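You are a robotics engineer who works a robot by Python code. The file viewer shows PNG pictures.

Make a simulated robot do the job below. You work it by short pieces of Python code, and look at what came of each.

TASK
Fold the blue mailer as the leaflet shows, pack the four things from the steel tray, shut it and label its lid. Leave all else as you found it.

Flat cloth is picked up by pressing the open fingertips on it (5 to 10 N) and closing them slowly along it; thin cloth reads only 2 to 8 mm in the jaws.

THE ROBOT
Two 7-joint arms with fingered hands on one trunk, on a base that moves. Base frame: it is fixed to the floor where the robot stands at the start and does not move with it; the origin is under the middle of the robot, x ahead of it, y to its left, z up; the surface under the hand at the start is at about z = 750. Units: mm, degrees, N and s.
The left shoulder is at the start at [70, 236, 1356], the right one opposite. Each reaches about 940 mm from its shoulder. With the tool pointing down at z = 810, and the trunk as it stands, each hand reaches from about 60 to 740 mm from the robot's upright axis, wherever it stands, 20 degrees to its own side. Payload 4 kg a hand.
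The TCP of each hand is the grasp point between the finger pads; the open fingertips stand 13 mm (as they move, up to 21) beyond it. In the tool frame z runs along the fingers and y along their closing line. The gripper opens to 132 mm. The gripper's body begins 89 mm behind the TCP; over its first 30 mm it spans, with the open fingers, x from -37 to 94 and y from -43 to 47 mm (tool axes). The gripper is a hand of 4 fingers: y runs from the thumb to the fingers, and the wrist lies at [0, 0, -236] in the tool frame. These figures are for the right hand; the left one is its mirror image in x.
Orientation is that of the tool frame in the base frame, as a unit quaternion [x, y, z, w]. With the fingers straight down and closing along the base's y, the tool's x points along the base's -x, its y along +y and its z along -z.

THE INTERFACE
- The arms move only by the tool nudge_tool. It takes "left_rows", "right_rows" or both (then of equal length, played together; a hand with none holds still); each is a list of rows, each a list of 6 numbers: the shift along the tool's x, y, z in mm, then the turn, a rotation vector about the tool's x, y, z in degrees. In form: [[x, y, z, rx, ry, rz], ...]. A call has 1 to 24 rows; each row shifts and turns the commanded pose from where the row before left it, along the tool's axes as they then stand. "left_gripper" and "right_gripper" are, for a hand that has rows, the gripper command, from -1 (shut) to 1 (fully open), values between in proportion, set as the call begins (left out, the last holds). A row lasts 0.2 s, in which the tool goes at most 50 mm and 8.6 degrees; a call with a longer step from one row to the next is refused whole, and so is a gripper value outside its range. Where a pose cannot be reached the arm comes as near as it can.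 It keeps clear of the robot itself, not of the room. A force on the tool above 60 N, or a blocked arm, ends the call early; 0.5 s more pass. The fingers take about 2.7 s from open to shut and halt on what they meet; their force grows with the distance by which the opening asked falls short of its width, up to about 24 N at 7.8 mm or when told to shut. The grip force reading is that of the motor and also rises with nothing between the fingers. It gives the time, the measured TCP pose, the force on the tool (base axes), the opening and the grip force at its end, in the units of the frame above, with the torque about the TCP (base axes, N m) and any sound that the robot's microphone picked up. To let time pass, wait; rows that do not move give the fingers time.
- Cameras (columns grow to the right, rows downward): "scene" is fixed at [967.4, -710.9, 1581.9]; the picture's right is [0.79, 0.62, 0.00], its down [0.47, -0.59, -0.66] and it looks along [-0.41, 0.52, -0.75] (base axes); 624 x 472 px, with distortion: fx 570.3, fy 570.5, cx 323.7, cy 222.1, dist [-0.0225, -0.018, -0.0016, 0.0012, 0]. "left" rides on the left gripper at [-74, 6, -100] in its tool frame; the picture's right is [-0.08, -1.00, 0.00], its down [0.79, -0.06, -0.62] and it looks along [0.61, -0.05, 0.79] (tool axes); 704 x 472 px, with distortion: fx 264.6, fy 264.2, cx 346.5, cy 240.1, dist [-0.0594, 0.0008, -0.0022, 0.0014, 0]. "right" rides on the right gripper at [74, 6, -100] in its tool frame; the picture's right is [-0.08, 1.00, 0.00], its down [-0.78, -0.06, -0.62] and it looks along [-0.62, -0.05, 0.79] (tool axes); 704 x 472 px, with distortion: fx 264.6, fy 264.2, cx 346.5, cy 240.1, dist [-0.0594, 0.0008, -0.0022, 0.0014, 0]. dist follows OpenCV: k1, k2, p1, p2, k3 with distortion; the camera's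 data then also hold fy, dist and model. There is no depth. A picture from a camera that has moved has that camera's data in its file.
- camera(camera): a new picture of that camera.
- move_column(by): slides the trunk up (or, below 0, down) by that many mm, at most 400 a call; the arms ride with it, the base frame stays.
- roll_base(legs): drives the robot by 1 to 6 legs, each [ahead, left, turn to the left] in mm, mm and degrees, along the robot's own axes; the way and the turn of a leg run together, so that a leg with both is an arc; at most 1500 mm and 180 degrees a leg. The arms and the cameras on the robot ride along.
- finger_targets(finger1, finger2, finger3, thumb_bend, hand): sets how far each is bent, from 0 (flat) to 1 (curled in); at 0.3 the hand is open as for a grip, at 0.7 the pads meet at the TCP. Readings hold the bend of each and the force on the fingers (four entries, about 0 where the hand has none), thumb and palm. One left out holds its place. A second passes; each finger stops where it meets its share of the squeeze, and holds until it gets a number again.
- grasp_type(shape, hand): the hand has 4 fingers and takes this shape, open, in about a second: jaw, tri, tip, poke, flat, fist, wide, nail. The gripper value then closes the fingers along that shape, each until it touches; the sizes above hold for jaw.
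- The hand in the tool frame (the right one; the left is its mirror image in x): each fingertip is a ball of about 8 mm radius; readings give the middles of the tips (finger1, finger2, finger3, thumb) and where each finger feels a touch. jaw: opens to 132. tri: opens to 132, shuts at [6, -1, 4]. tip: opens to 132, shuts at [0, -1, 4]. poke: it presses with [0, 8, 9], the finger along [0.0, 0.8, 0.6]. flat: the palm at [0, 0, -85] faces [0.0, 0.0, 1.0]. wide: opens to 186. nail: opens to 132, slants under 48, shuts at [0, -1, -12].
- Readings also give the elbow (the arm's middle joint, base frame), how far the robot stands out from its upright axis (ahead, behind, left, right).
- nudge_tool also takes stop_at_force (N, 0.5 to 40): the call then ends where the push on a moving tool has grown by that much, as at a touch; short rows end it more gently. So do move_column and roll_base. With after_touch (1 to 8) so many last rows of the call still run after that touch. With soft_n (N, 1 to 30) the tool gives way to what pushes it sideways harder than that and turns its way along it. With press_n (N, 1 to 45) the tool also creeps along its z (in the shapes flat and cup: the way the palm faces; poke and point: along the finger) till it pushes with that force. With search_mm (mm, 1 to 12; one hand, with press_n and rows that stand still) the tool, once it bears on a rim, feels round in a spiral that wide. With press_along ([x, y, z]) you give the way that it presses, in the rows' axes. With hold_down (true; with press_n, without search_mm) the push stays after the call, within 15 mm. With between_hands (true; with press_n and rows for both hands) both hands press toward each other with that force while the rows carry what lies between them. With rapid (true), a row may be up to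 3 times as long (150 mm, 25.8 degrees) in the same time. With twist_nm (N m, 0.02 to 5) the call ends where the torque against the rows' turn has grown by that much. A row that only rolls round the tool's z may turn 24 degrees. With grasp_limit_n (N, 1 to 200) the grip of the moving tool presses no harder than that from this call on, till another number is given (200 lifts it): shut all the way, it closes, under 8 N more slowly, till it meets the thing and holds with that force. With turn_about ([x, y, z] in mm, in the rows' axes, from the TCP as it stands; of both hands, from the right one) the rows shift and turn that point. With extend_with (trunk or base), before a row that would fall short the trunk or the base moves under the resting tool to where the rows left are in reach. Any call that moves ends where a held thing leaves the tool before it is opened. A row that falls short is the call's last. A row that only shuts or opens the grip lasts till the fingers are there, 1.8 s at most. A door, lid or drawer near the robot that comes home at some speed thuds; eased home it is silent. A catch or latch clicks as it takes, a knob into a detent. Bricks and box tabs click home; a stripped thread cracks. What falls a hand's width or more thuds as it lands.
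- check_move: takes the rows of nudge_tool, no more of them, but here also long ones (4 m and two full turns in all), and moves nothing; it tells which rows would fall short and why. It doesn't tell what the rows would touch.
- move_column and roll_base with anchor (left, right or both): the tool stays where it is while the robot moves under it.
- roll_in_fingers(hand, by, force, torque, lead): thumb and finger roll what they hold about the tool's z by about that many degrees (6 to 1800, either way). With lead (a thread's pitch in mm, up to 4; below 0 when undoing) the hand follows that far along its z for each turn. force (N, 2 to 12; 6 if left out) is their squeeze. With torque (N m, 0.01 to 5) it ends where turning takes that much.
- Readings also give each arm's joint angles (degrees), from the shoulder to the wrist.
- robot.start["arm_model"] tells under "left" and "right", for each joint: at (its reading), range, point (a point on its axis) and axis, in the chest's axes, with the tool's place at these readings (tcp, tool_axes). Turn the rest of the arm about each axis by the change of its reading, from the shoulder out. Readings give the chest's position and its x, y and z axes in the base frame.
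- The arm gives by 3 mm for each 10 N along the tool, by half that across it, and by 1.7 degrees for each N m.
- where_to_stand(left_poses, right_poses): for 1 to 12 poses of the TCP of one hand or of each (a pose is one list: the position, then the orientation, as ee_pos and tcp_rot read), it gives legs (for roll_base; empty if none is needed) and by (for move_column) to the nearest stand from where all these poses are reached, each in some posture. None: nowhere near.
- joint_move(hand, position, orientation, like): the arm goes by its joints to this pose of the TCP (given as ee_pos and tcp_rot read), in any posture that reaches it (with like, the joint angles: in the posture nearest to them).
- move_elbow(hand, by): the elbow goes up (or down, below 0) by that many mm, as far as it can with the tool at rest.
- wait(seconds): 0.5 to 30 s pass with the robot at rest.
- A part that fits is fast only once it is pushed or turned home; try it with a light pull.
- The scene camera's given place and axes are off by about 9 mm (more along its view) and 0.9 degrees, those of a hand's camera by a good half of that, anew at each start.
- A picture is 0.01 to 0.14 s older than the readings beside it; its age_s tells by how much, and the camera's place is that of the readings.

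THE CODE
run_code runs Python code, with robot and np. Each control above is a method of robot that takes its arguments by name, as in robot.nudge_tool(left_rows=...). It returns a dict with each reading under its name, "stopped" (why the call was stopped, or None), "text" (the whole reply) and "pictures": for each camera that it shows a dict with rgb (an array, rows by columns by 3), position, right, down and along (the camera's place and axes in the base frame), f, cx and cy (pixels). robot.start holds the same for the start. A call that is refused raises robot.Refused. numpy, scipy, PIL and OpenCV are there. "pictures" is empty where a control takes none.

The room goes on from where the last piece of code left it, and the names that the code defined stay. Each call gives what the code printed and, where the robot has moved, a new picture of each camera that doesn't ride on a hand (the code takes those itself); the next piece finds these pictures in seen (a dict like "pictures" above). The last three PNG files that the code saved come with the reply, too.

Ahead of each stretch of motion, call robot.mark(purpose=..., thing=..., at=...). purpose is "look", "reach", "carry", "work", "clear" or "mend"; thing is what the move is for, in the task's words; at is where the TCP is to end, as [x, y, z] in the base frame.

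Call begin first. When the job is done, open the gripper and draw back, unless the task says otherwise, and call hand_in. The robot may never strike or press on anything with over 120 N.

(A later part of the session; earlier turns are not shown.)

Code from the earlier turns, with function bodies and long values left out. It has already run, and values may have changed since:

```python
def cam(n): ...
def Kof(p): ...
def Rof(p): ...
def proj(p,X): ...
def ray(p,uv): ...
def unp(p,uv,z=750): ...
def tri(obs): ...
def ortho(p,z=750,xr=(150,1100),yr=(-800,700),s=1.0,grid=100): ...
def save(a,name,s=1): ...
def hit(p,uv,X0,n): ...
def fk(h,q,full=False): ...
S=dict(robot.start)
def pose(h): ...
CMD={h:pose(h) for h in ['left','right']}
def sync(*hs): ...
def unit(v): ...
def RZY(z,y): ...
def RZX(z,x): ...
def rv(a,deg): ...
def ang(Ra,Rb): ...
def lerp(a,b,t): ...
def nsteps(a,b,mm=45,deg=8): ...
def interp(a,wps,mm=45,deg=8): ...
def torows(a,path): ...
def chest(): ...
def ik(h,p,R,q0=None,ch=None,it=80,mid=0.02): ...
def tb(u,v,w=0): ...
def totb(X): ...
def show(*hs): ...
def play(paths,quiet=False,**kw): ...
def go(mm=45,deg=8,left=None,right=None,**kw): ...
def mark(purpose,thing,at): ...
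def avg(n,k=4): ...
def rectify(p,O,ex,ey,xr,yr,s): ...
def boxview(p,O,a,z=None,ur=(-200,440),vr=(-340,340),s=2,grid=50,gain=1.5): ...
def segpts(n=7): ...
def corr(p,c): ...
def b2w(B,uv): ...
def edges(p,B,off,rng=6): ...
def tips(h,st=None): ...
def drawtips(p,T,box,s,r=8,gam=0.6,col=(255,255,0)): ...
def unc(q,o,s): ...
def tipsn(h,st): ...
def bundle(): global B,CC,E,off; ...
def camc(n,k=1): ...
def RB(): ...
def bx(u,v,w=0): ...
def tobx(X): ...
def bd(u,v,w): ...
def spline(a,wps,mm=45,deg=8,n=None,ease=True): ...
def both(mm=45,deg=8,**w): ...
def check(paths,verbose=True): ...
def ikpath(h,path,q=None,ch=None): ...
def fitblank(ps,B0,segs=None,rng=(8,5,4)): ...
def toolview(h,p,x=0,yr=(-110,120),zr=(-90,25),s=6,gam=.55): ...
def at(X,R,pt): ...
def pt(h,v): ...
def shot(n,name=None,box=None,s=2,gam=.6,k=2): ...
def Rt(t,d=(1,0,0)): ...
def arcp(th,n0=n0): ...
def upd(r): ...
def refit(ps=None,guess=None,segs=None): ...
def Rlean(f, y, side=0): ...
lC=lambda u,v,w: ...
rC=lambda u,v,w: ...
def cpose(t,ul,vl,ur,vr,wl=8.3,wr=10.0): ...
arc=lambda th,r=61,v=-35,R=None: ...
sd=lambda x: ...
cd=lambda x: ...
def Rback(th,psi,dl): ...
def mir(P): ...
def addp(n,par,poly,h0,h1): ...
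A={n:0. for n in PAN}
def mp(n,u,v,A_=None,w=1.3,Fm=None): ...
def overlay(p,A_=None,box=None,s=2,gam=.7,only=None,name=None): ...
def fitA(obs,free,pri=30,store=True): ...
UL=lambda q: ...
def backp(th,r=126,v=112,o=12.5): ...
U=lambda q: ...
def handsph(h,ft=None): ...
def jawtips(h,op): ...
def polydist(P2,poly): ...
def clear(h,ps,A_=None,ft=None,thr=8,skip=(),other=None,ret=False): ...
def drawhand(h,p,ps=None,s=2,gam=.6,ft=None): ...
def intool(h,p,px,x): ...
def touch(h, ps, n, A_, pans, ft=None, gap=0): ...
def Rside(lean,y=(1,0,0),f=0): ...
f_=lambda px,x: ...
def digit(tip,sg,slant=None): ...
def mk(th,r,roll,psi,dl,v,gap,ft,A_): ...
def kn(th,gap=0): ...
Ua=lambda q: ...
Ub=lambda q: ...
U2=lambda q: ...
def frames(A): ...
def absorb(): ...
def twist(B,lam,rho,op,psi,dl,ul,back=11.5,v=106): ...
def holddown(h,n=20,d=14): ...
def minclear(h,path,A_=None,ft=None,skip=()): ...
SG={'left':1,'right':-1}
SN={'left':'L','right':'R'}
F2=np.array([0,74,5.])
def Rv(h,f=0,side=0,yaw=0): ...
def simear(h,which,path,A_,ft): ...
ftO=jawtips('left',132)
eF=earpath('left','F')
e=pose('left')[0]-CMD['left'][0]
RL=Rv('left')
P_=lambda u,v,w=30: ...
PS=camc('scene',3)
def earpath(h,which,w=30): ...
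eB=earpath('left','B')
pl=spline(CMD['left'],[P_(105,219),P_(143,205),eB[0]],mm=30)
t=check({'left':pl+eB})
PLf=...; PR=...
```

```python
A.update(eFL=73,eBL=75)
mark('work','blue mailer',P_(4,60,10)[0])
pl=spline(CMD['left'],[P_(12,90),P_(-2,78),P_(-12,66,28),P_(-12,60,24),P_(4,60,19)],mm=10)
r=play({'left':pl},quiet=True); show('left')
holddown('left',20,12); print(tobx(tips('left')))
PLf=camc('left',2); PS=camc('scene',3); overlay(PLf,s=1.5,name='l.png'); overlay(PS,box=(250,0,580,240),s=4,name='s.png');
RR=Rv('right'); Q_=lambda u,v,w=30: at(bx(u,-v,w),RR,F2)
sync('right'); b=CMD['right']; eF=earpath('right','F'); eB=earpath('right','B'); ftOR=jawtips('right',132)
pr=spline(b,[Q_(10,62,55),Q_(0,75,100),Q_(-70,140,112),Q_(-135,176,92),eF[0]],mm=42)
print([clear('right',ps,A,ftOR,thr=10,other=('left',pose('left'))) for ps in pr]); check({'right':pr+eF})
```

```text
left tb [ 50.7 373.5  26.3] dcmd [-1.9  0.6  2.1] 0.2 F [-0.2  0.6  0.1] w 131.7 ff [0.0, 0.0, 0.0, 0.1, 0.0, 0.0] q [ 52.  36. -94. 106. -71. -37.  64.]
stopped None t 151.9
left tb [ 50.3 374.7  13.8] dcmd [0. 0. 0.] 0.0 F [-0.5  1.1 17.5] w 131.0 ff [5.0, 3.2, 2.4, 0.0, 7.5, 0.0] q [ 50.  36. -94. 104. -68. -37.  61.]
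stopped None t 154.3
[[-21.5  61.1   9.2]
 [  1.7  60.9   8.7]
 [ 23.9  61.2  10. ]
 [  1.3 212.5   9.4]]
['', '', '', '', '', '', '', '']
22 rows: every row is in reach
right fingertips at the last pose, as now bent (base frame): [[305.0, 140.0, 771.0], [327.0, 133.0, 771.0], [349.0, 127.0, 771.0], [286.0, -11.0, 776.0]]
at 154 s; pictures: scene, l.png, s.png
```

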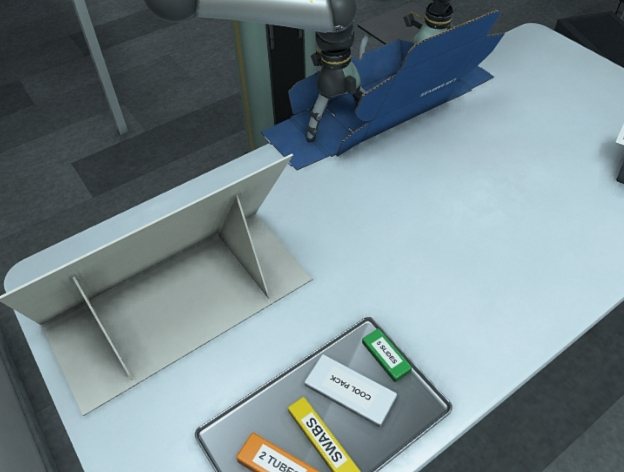

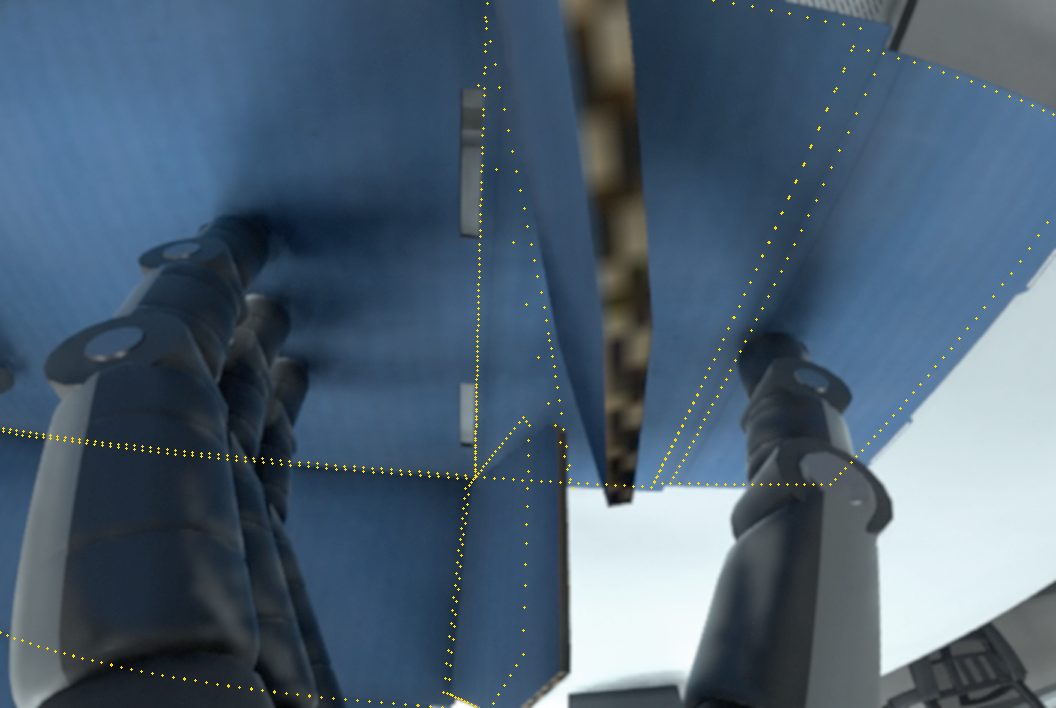

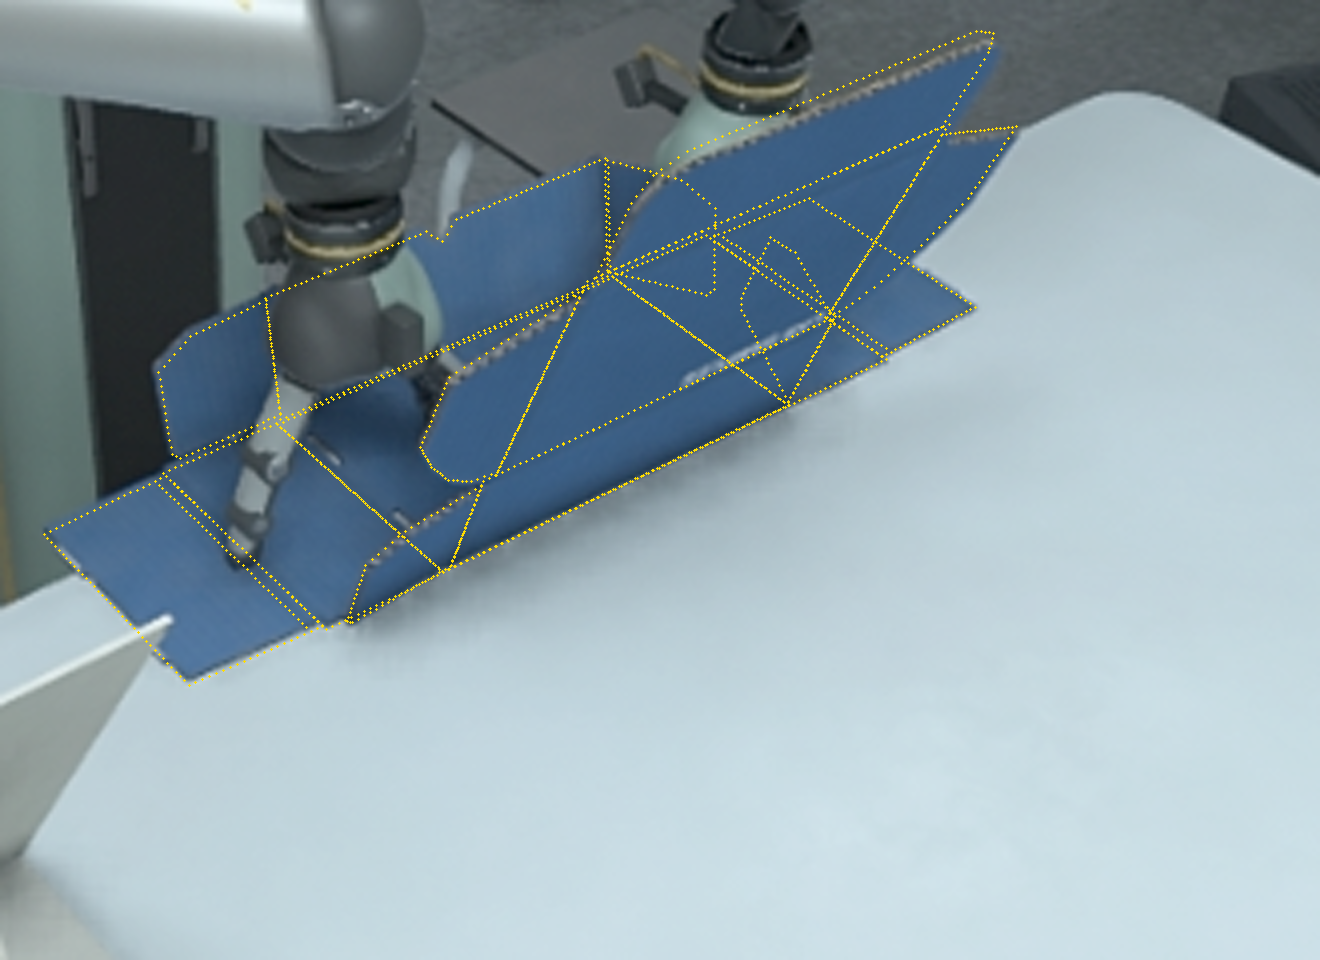

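```python
A.update(eFL=69,eBL=60)
def earpath(h,which,w=28):
    s=SG[h]; k=-1 if which=='F' else 1; R=Rv(h)
    P=[(139,177),(125,176),(106,175),(87,172),(70,168),(55,161),(45,153),(37,144),(27,136),(19,128),(15,118),(16,108),(21,98),(27,90),(33,84)]
    if which=='B': P=[(149,177),(133,176),(111,175),(89,172),(71,168),(55,161),(45,153),(37,144),(29,136),(25,128),(23,118),(23,108),(25,98),(30,89),(36,82)]
    return [at(bx(k*u,s*v,w),R,F2) for (u,v) in P]
eF=earpath('right','F'); eB=earpath('right','B')
print(simear('right','F',eF,A,ftOR)); print(simear('right','B',eB,dict(A,eFR=80),ftOR))
pr=spline(b,[Q_(10,62,58),Q_(0,75,105),Q_(-70,140,118),Q_(-135,176,98),Q_(-139,177,36)],mm=42)
mark('reach','front right ear of the mailer',eF[0][0])
r=play({'right':pr},quiet=True); show('right'); sync('right')
mark('work','front right ear of the mailer',eF[-1][0])
r=play({'right':eF+[eF[-1]]},quiet=True); show(); print(S.get('right_touch'))
A.update(eFR=150); PS=camc('scene',2); PR=camc('right',2); overlay(PS,box=(250,0,580,240),s=4,name='s.png'); overlay(PR,s=1.5,name='r.png');
```

```text
['0 ', '0 ', '18 ', '36 ', '50 ', '63 ', '74 ', '82 ', '88 ', '99 ', '111 ', '123 ', '136 ', '148 ', '159 ']
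['-4 ', '0 ', '20 ', '38 ', '53 ', '64 ', '74 ', '82 ', '88 eFR:f1tip+7', '100 eFR:f1D+6', '113 eFR:f1M+6', '126 ', '138 ', '150 ', '160 ']
right tb [-97.4 -10.8  33.4] dcmd [ 3.5 -2.8 -7.8] 1.0 F [ 0.4 -0.1  0.1] w 130.7 ff [0.1, 0.1, 0.0, 0.0, 0.0, 0.1] q [  52.   57. -116.  129.  -50.  -50.   59.]
stopped None t 157.4
left tb [ 51.6 374.1  14.7] dcmd [ 1.3 -0.6  0.9] 0.1 F [-0.3  1.4 21.7] w 130.6 ff [5.3, 3.7, 3.2, 0.0, 8.4, 0.1] q [ 50.  36. -94. 104. -68. -38.  60.]
right tb [ 2.9 84.3 32.8] dcmd [-4.7  2.3 -0.4] 0.5 F [ 0.6 -0.9 -0.6] w 130.8 ff [0.8, 0.0, 0.0, 0.0, 0.1, 0.0] q [  59.   37. -109.  116.  -65.  -38.   76.]
stopped None t 161.1
[[27.7, 84.2, 10.6], None, None, None]
at 161 s; pictures: scene, s.png, r.png
```

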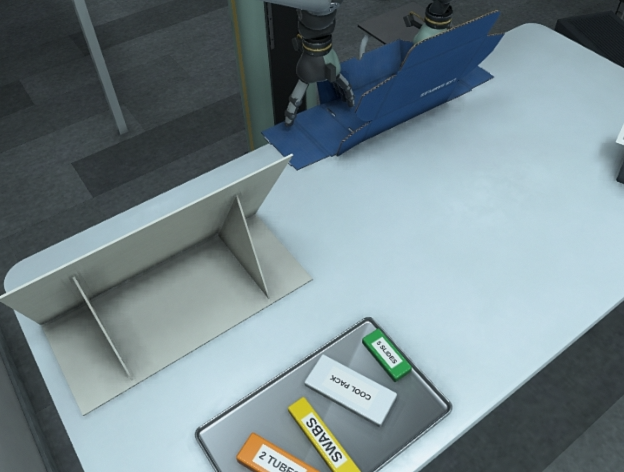

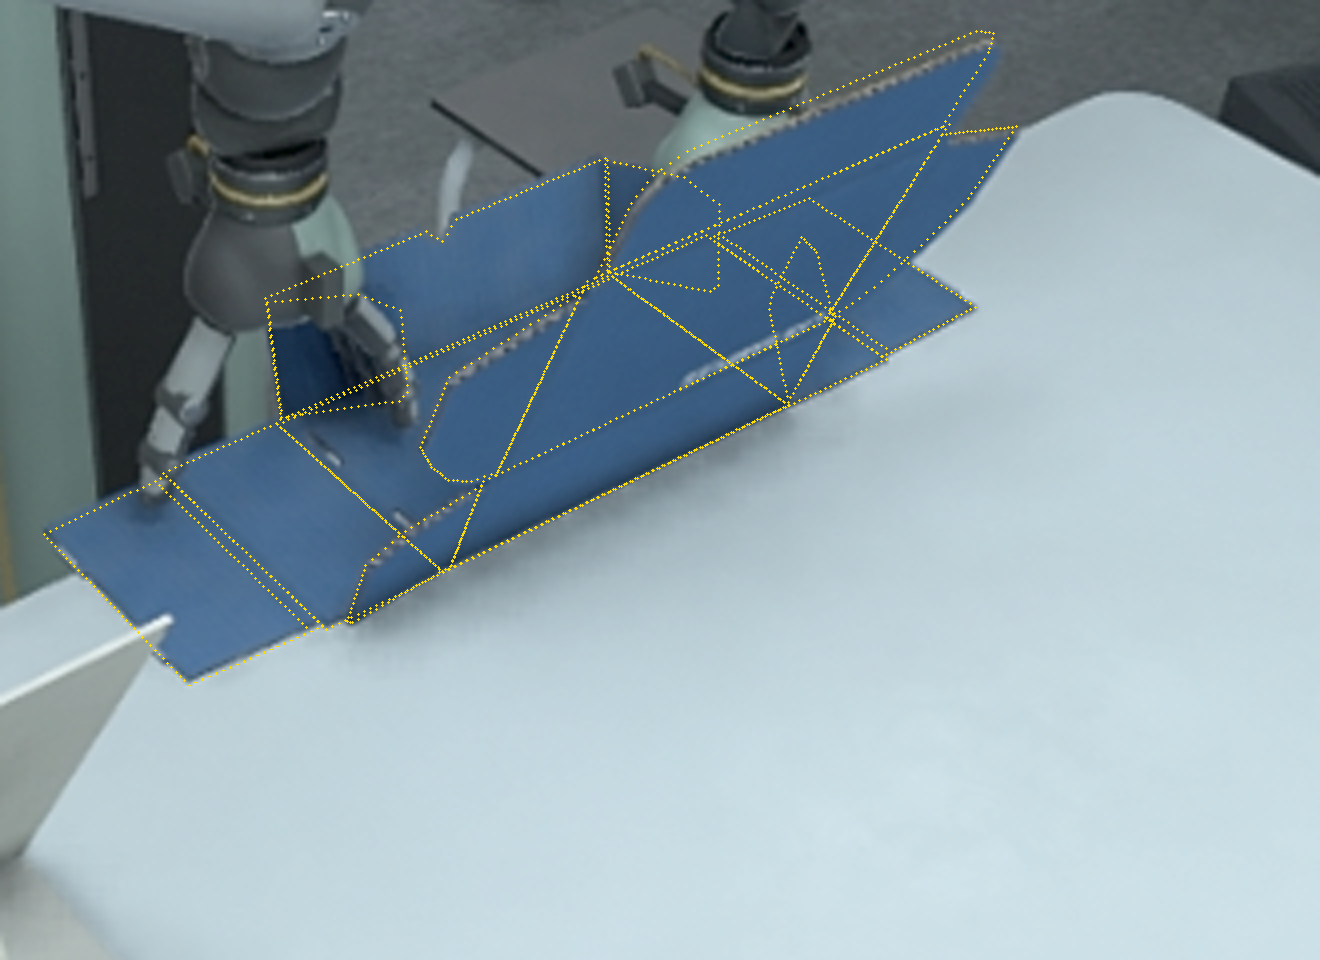

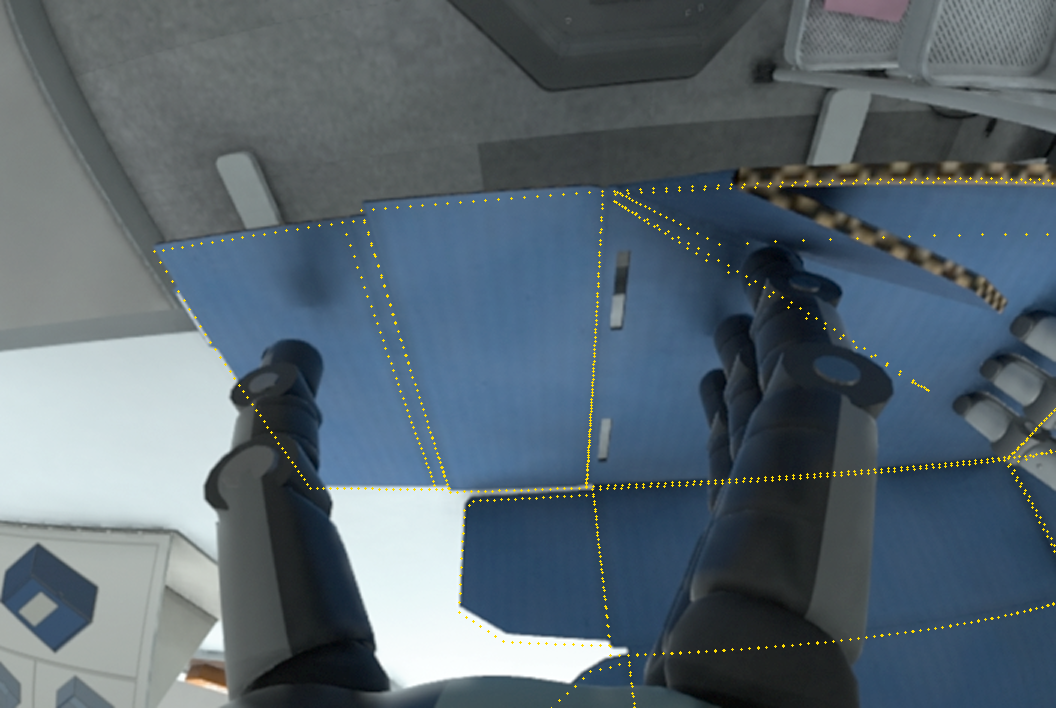

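```python
mark('reach','back right ear of the mailer',eB[0][0])
pr=spline(CMD['right'],[Q_(-16,108,28),Q_(-8,150,28),Q_(10,190,28),Q_(60,216,28),Q_(105,217,28),Q_(143,203,28),eB[0]],mm=26)
print([round(totb(ps[0]+ps[1]@[0,-76,4])[1]) for ps in pr])
r=play({'right':pr},quiet=True); show('right')
A.update(eFR=90); PS=camc('scene',3); PLf=camc('left',2); overlay(PS,box=(250,0,580,240),s=4,name='s.png');
```

```text
[-15, -40, -66, -91, -110, -124, -130, -132, -126, -117, -92]
right tb [181.8 -17.2  33. ] dcmd [-5.2 -1.2 -0.2] 0.4 F [-0.1  0.5  0. ] w 130.6 ff [0.0, 0.0, 0.0, 0.0, 0.0, 0.1] q [  67.   42. -104.   89.  -60.  -17.   47.]
stopped None t 163.8
at 164 s; pictures: scene, s.png
```

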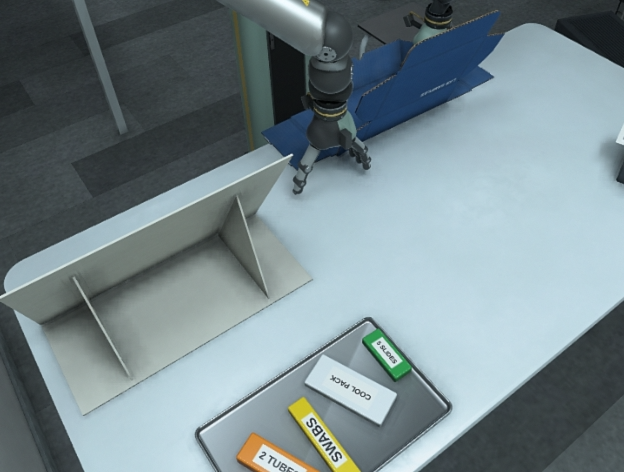

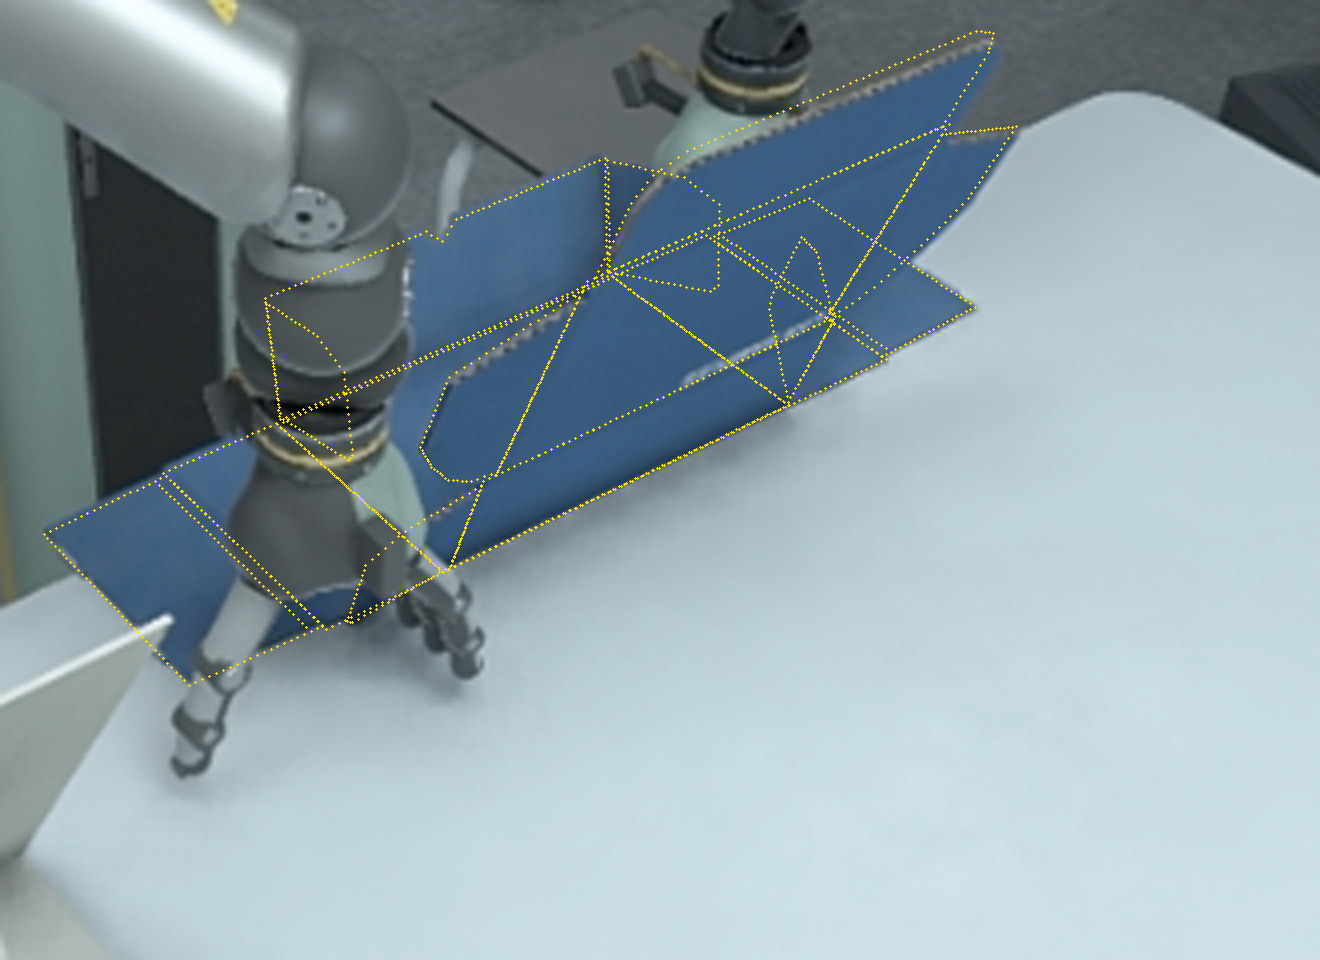

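```python
sync('right')
mark('work','back right ear of the mailer',eB[-1][0])
r=play({'right':eB[1:]+[eB[-1]]},quiet=True); show(); print(S.get('right_touch'))
A.update(eBR=155); PR=camc('right',2); overlay(PR,s=1.5,name='r.png')
mark('clear','back right ear of the mailer',Q_(10,185,34)[0])
r=play({'right':spline(CMD['right'],[Q_(25,108,28),Q_(24,150,28),Q_(10,185,34)],mm=18)},quiet=True); show('right')
A.update(eBR=80,eFR=85); PS=camc('scene',3); PR=camc('right',2); overlay(PS,box=(250,0,580,240),s=4,name='s.png'); overlay(PR,s=1.5,name='r2.png');
```

```text
left tb [ 51.5 374.2  15. ] dcmd [ 1.3 -0.5  1.2] 0.3 F [-0.2 -0.  19.2] w 131.6 ff [4.1, 4.7, 1.8, 0.1, 9.4, 0.0] q [ 50.  36. -94. 105. -68. -38.  61.]
right tb [76.7 85.5 34. ] dcmd [-0.   3.4  0.8] 0.3 F [-0.1 -0.5  0.3] w 130.6 ff [0.0, 0.0, 0.6, 0.1, 0.0, 0.1] q [  62.   35. -105.  106.  -65.  -30.   69.]
stopped None t 167.3
[None, None, [-27.8, 84.2, 10.1], None]
right tb [ 48.7 -20.   41.6] dcmd [0.8 0.2 2.4] 0.4 F [-0.3 -0.3  0.2] w 130.6 ff [0.0, 0.0, 0.0, 0.0, 0.0, 0.1] q [  62.   53. -108.  113.  -58.  -30.   56.]
stopped None t 169.2
at 169 s; pictures: scene, r.png, s.png, r2.png
```

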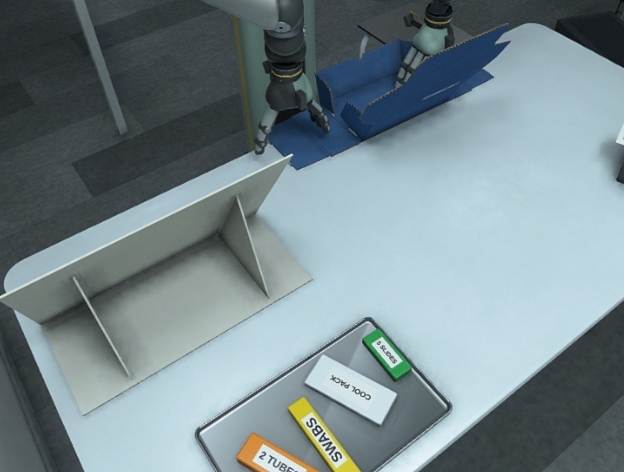

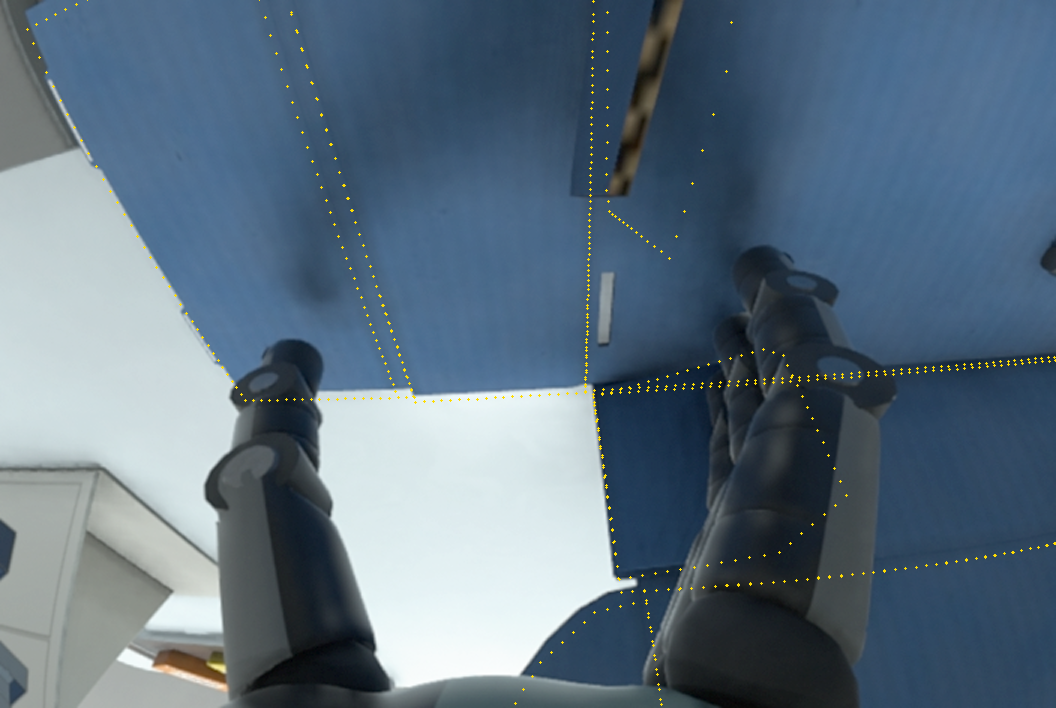

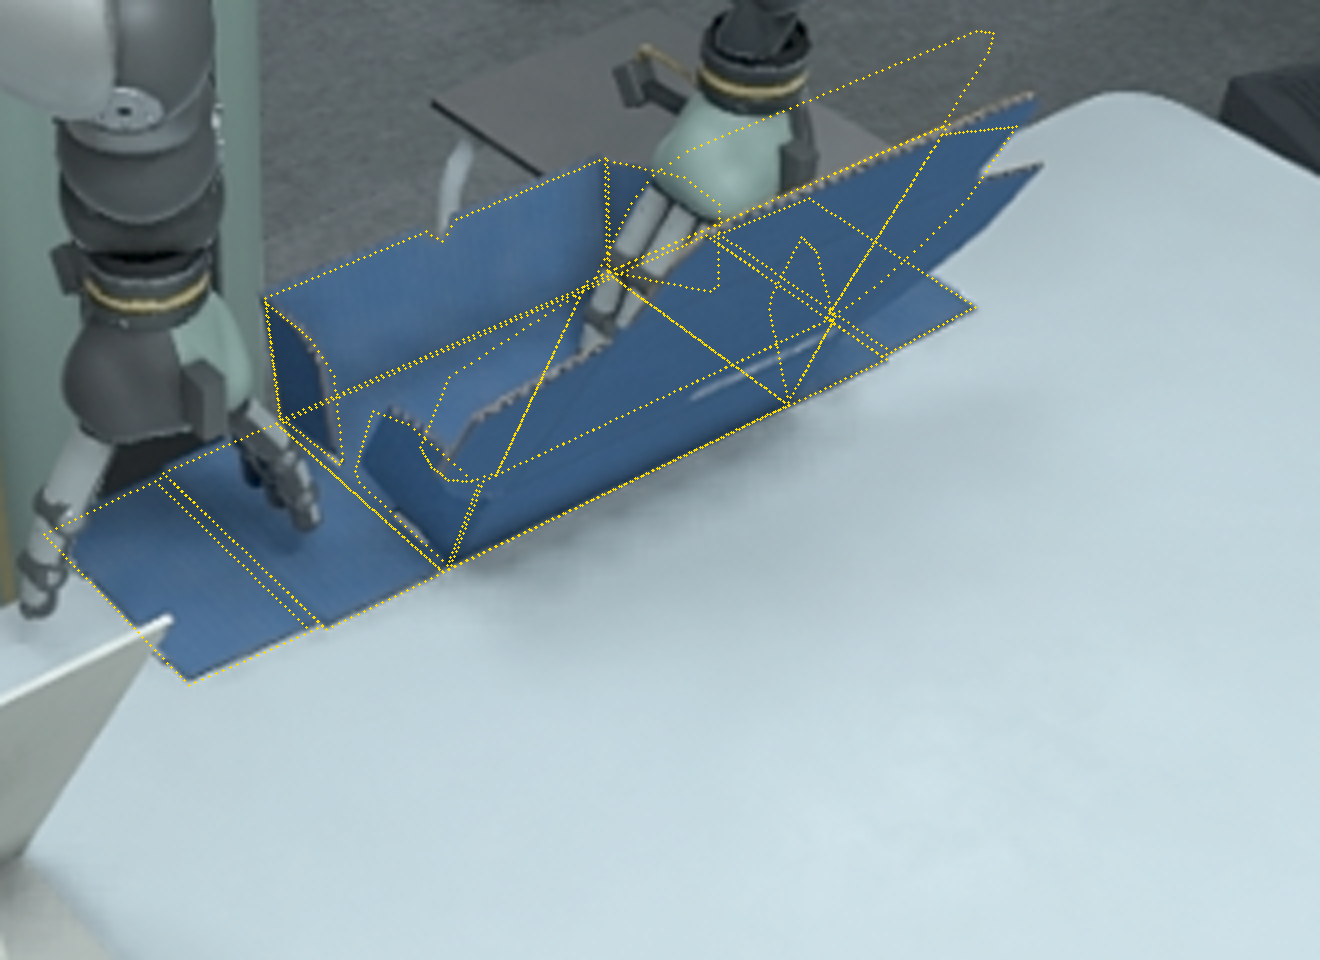

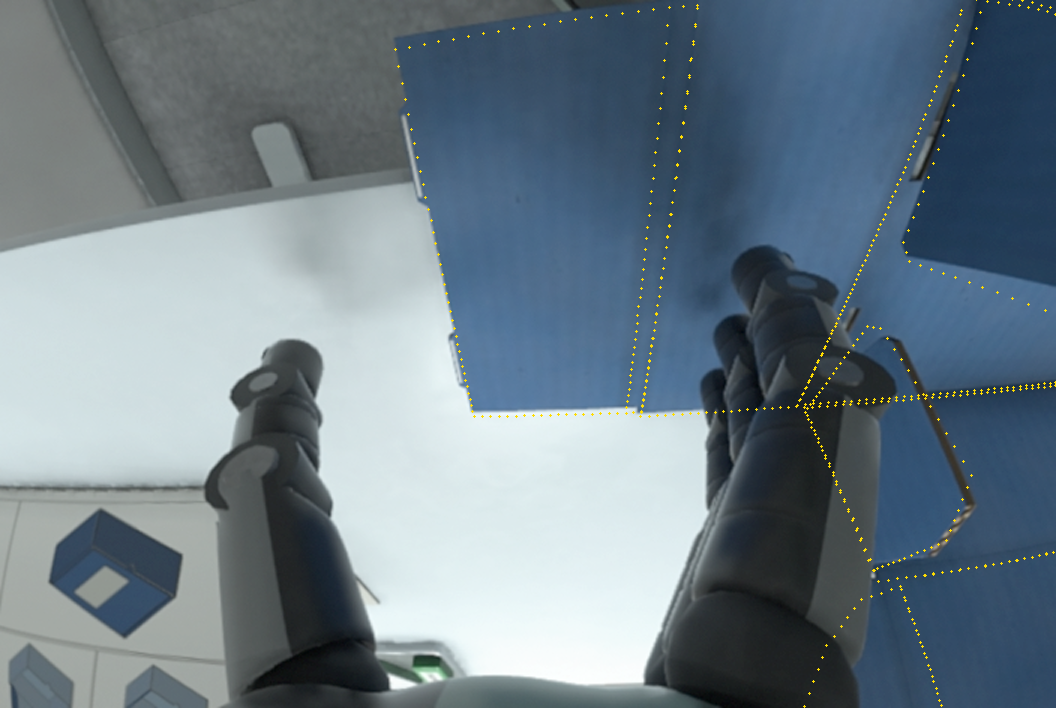

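```python
U=lambda q:unc(q,(250,0),4)
A.update(B=66,eBR=82,eFR=81)
fitA([(PS,'lid',313,115,U((982,177))),(PS,'dL',281,183.7,U((1043,165))),(PS,'dR',281,-183.7,U((472,416))),(PS,'B',158,-123.2,U((488,492))),(PS,'F',-155.6,-123.2,U((264,298))),(PS,'F',-155.6,123.2,U((606,158))),(PS,'iR',73.2,-287.2,U((190,681))),(PS,'iL',73.2,287.2,U((975,307))),
 (PR,'eBR',138.5,-197,UL((972,505))),(PR,'eBR',87,-197,UL((897,340))),(PR,'iR',73.2,-287.2,UL((472,411))),(PR,'iR',-73.2,-287.2,UL((395,38))),(PR,'eFR',-87,-197,UL((905,252)))],['B','lid','F','eBR','eFR','du','dv','dyaw'])
absorb()
print('table edge in box u at v=-270,0,270:',[tobx(tb(0,totb(bx(0,v))[1]))[0].round(1) for v in (-270,0,270)])
def flapA(h,al,be,A_=None,split=.8):
    n=SN[h]; return dict(A_ or A,**{'o'+n:al,'s'+n:min(be*split,90),'i'+n:be-min(be*split,90)})
def dirv(h,th): return np.array([0,SG[h]*cd(th),sd(th)])
def tw_pose(h,al,be,rho,gap=0,op=44,d=14,u=-56,pitch=8,yaw=8):
    n=SN[h]; A_=flapA(h,al,be); X=tobx(mp('i'+n,u,SG[h]*(212.2+d),A_,w=2.7+10+gap))
    R=RZY(bd(1,-SG[h]*np.tan(np.radians(yaw)),-np.tan(np.radians(pitch))),bd(*dirv(h,al+be-rho)))
    return at(bx(*X),R,[0,-op/2-10,4]),A_
ftT=jawtips('right',44)
for rho in (30,34,38,42,50,60):
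    ps,A_=tw_pose('right',35,60,rho); print(rho,clear('right',ps,A_,ftT,thr=12))
```

```text
{'B': 66.8, 'lid': -5.2, 'F': 82.0, 'eBR': 80.4, 'eFR': 84.5, 'du': -2.0, 'dv': 0.2, 'dyaw': -0.2} res [ 0.2 -1.6  0.2 -0.2  1.1  1.   0.3 -0.2  0.5 -0.3  0.1 -0.1 -1.2  0.2 -0.3 -0.3  1.  -0.7 -1.   1.7  0.5  0.9 -0.7 -1.  -0.   0.5]
box [ 42.9 239.3   0.2] -16.208930520158862
table edge in box u at v=-270,0,270: [np.float64(-34.6), np.float64(-42.9), np.float64(-51.2)]
30 oR:thM+6 sR:thD+4 iR:f1tip-5
34 oR:thM+7 sR:thD+5 iR:f1tip-5
38 oR:thM+8 sR:thD+6 iR:f1tip-1
42 oR:thM+9 sR:thD+6 iR:thtip+0
50 oR:thD+11 sR:thD+7 iR:thtip+0
60 sR:thtip+7 iR:thtip+0
at 169 s; pictures: none, as the robot has not moved
```

```python
import inspect
ps=camc('scene',2); save(ps['rgb'],'s.png',2)
pl=shot('left','l.png',s=1.5); pr=shot('right','r.png',s=1.5)
show('left','right')
```

```text
left tb [ 51.5 374.   15. ] dcmd [ 1.2 -0.7  1.2] 0.1 F [-0.7  1.4 19.9] w 131.6 ff [4.0, 3.2, 4.1, 0.0, 9.2, 0.0] q [ 50.  36. -94. 104. -68. -38.  60.]
right tb [ 48.7 -20.   41.6] dcmd [0.8 0.2 2.4] 0.4 F [-0.3 -0.3  0.2] w 130.6 ff [0.0, 0.0, 0.0, 0.0, 0.0, 0.1] q [  62.   53. -108.  113.  -58.  -30.   56.]
stopped None t 169.2
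at 169 s; pictures: s.png, l.png, r.png
```

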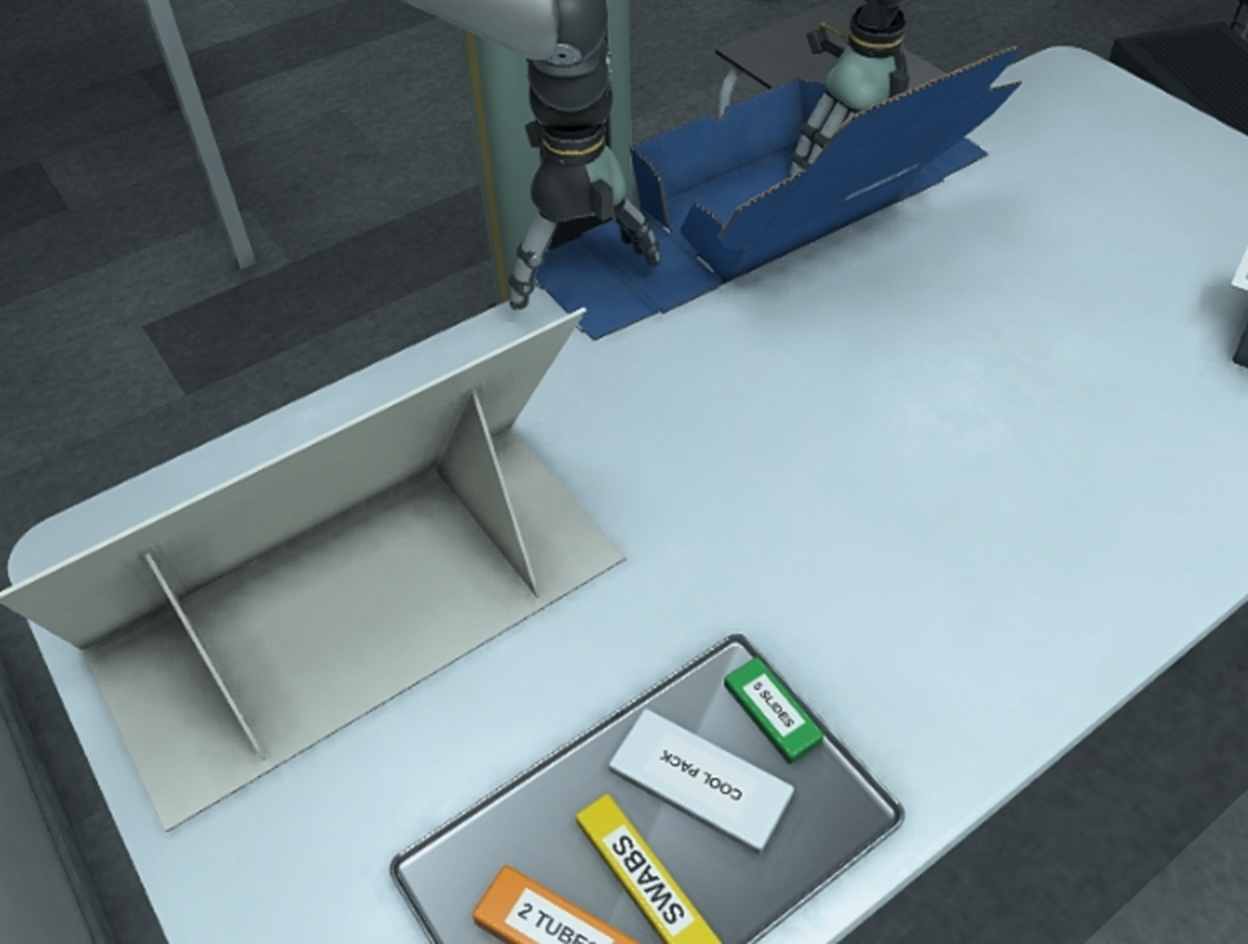

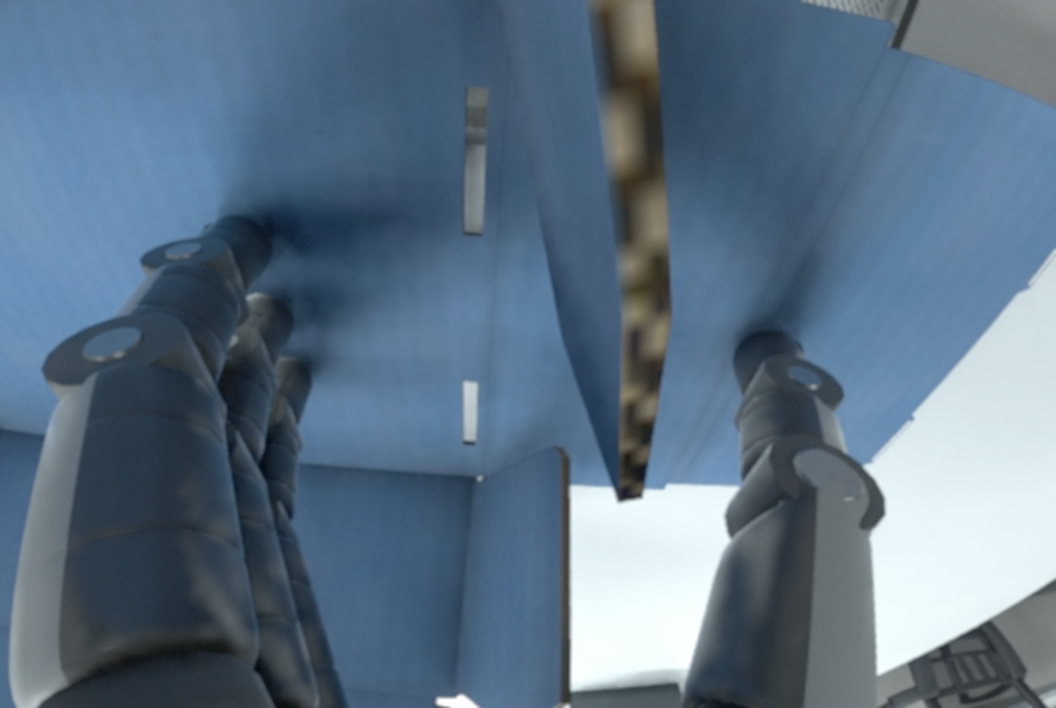

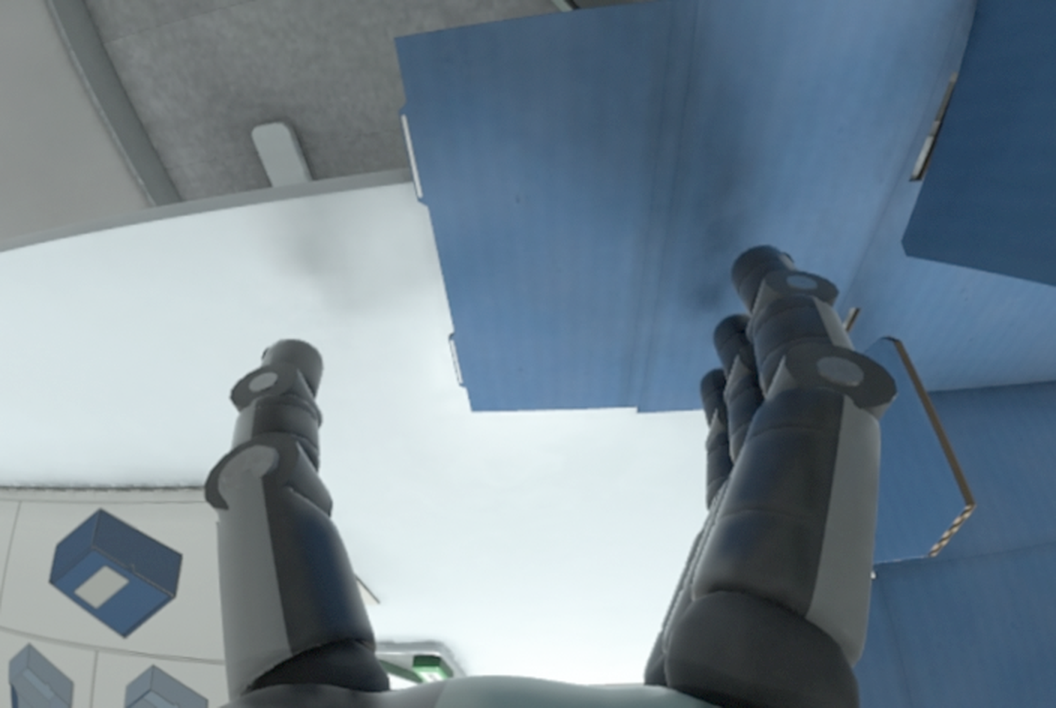

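```python
def Rs(h,tau,f=0):
    s=SG[h]; z=np.array([0,-s*sd(tau),-cd(tau)]); y=np.array([0,-s*cd(tau),sd(tau)])
    z=z*cd(f)+np.array([1,0,0])*sd(f)
    return RZY(bd(*z),bd(*y))
PM=(0,-1,4.5)
def pin(h,al,be,tau,f=10,u=-60,vf=270):
    A_=flapA(h,al,be,split=.5); X=mp('i'+SN[h],u,SG[h]*vf,A_)
    return at(X,Rs(h,tau,f),PM),A_
print(mp('iR',-60,-270,A), tobx(mp('iR',-60,-270,A)), tobx(mp('iR',-60,-270,flapA('right',90,90,split=.5))))
h='right'
AB=[(0,0,68),(6,11,52),(15,22,33),(28,32,12),(45,40,-2),(58,48,-8),(52,62,-10),(36,80,-11),(16,100,-11)]
PP=[pin(h,*x) for x in AB]
for (p,A_),x in zip(PP,AB):
    print(x,tobx(p[0]).round(0),clear(h,p,A_,jawtips(h,3),thr=10))
p0=PP[0][0]
app=spline(CMD[h],[at(bx(-45,-322,48),Rs(h,35,6),PM),at(bx(-62,-318,12),Rs(h,62,10),PM),at(bx(-62,-295,3),Rs(h,68,10),PM),p0])
print(len(app))
for i,p in enumerate(app): 
    op=max(45,131-i*0.2*49)
    print(i,round(op),tobx(p[0]).round(0),clear(h,p,A,jawtips(h,op),thr=12))
r=check({h:app+[p for p,_ in PP[1:]]})
```

```text
[244.5 -23.5 751.5] [ -60.  -270.     1.3] [-60.  -63.6  87.4]
(0, 0, 68) [ -61. -274.    4.] table:f3tip+5 iR:thtip-2
(6, 11, 52) [ -61. -270.   31.] iR:thtip-2
(15, 22, 33) [ -61. -257.   64.] iR:thtip-2
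(28, 32, 12) [ -61. -231.   98.] iR:thtip-1
(45, 40, -2) [ -61. -190.  127.] iR:thtip-1
(58, 48, -8) [ -61. -153.  136.] iR:thtip-1
(52, 62, -10) [ -61. -152.  129.] iR:thtip-1
(36, 80, -11) [ -61. -166.  113.] iR:thtip-1
(16, 100, -11) [ -61. -179.   88.] iR:thtip-1
10
0 131 [  -3. -279.   46.] 
1 121 [ -17. -297.   50.] 
2 111 [ -29. -311.   52.] 
3 102 [ -39. -320.   52.] table:thtip+11
4 92 [ -46. -324.   52.] table:thtip+12
5 82 [ -53. -325.   46.] 
6 72 [ -58. -325.   35.] 
7 62 [ -62. -323.   22.] 
8 53 [ -63. -312.    9.] 
9 45 [ -61. -274.    4.] 
18 rows: every row is in reach
right fingertips at the last pose, as now bent (base frame): [[270.0, 140.0, 817.0], [292.0, 134.0, 821.0], [313.0, 129.0, 825.0], [249.0, -6.0, 851.0]]
at 169 s; pictures: scene
```

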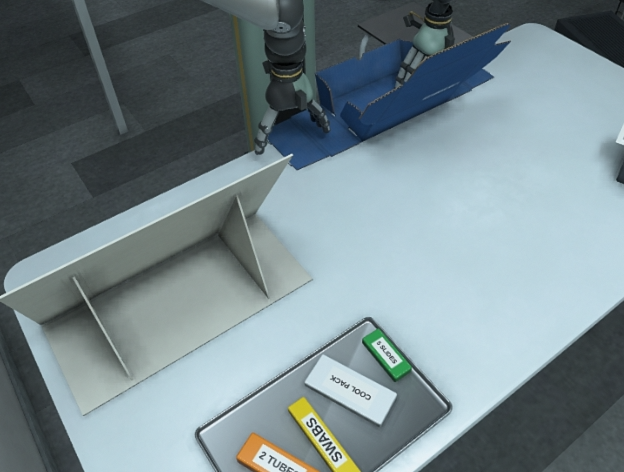

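```python
overlay(pr,A,None,1.6,name='o.png')
app=spline(CMD[h],[at(bx(-48,-312,52),Rs(h,32,6),PM),at(bx(-64,-318,20),Rs(h,58,10),PM),at(bx(-62,-298,4),Rs(h,67,10),PM),p0],n=11)
for i,p in enumerate(app): 
    op=max(45,131-max(i-1,0)*0.2*49)
    print(i,round(op),tobx(p[0]).round(0),clear(h,p,A,jawtips(h,op),thr=16))
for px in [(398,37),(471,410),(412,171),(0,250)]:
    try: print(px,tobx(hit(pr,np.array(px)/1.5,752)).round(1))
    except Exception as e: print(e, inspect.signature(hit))
```

```text
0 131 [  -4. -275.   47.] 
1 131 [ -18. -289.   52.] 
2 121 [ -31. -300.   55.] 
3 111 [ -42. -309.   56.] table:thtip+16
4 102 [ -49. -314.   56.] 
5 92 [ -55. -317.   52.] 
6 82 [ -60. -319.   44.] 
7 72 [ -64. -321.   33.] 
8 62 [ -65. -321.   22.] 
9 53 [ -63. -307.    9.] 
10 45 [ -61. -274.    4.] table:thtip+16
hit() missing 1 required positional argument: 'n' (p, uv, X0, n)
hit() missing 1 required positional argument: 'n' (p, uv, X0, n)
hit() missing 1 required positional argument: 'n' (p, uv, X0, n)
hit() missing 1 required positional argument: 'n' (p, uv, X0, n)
at 169 s; pictures: o.png
```

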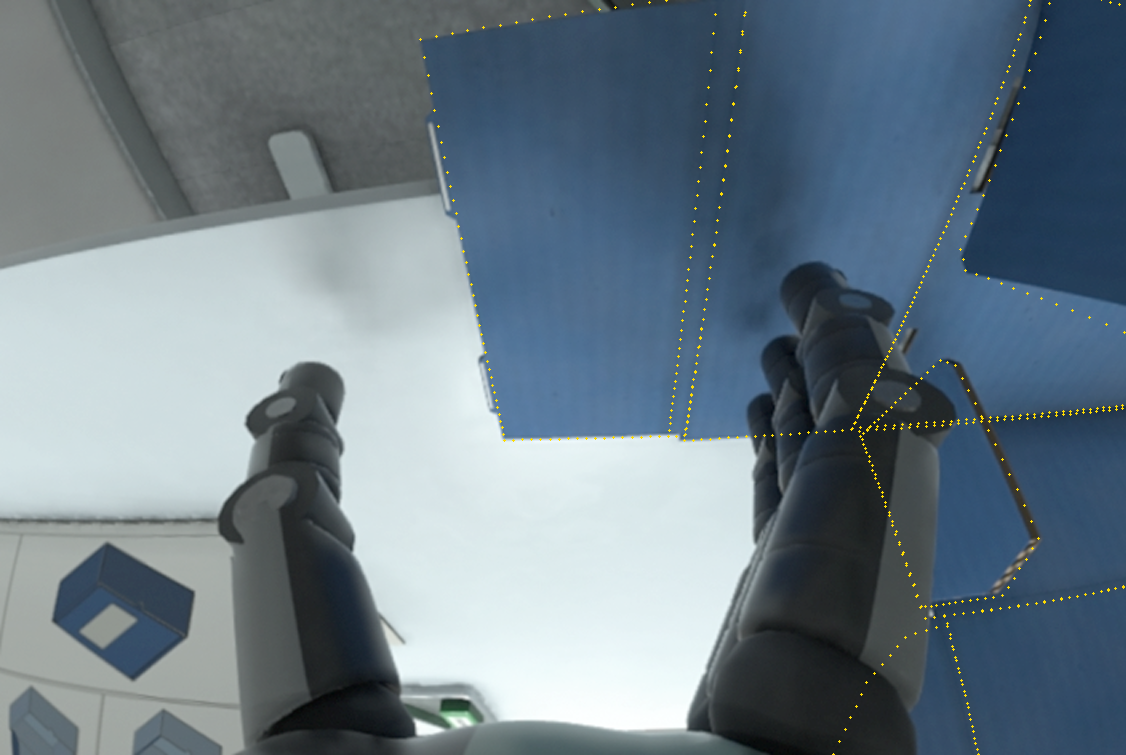

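```python
PP=[pin(h,*x,u=-58) for x in AB]; p0=PP[0][0]
app=spline(CMD[h],[at(bx(-48,-312,52),Rs(h,32,6),PM),at(bx(-63,-318,20),Rs(h,58,10),PM),at(bx(-60,-298,4),Rs(h,67,10),PM),p0],n=12)
mark('reach','right side flap of the blue mailer',p0[0])
r=play({h:app},right_gripper=42/66-1)
show('left','right'); print([tobx(t).round(1) for t in tips('right')])
pr=camc('right',2); overlay(pr,A,None,1.6,name='o.png')
```

```text
>> ["right joints allow a turn about the tool's z of: [210.0, -230.0]", 'stops so far: 1']
left tb [ 51.5 373.8  14.9] dcmd [ 1.3 -0.9  1.1] 0.4 F [-0.7  2.9 19.9] w 131.5 ff [4.6, 4.3, 3.1, 0.1, 8.0, 0.0] q [ 50.  36. -94. 105. -69. -37.  61.]
right tb [-22.1 -28.5   5.3] dcmd [2.1 4.  1.2] 0.2 F [ 0.7 -0.3 -0.6] w 42.1 ff [0.1, 0.0, 0.1, 0.0, 0.1, 0.1] q [  27.   63. -110.   78.   26.   49.   33.]
stopped None t 172.2
[array([ -78.5, -250.9,   28.6]), array([ -55.5, -254.5,   30.2]), array([ -32.9, -257.9,   31.4]), array([ -56.5, -277.7,  -25.1])]
at 172 s; pictures: scene, o.png
```

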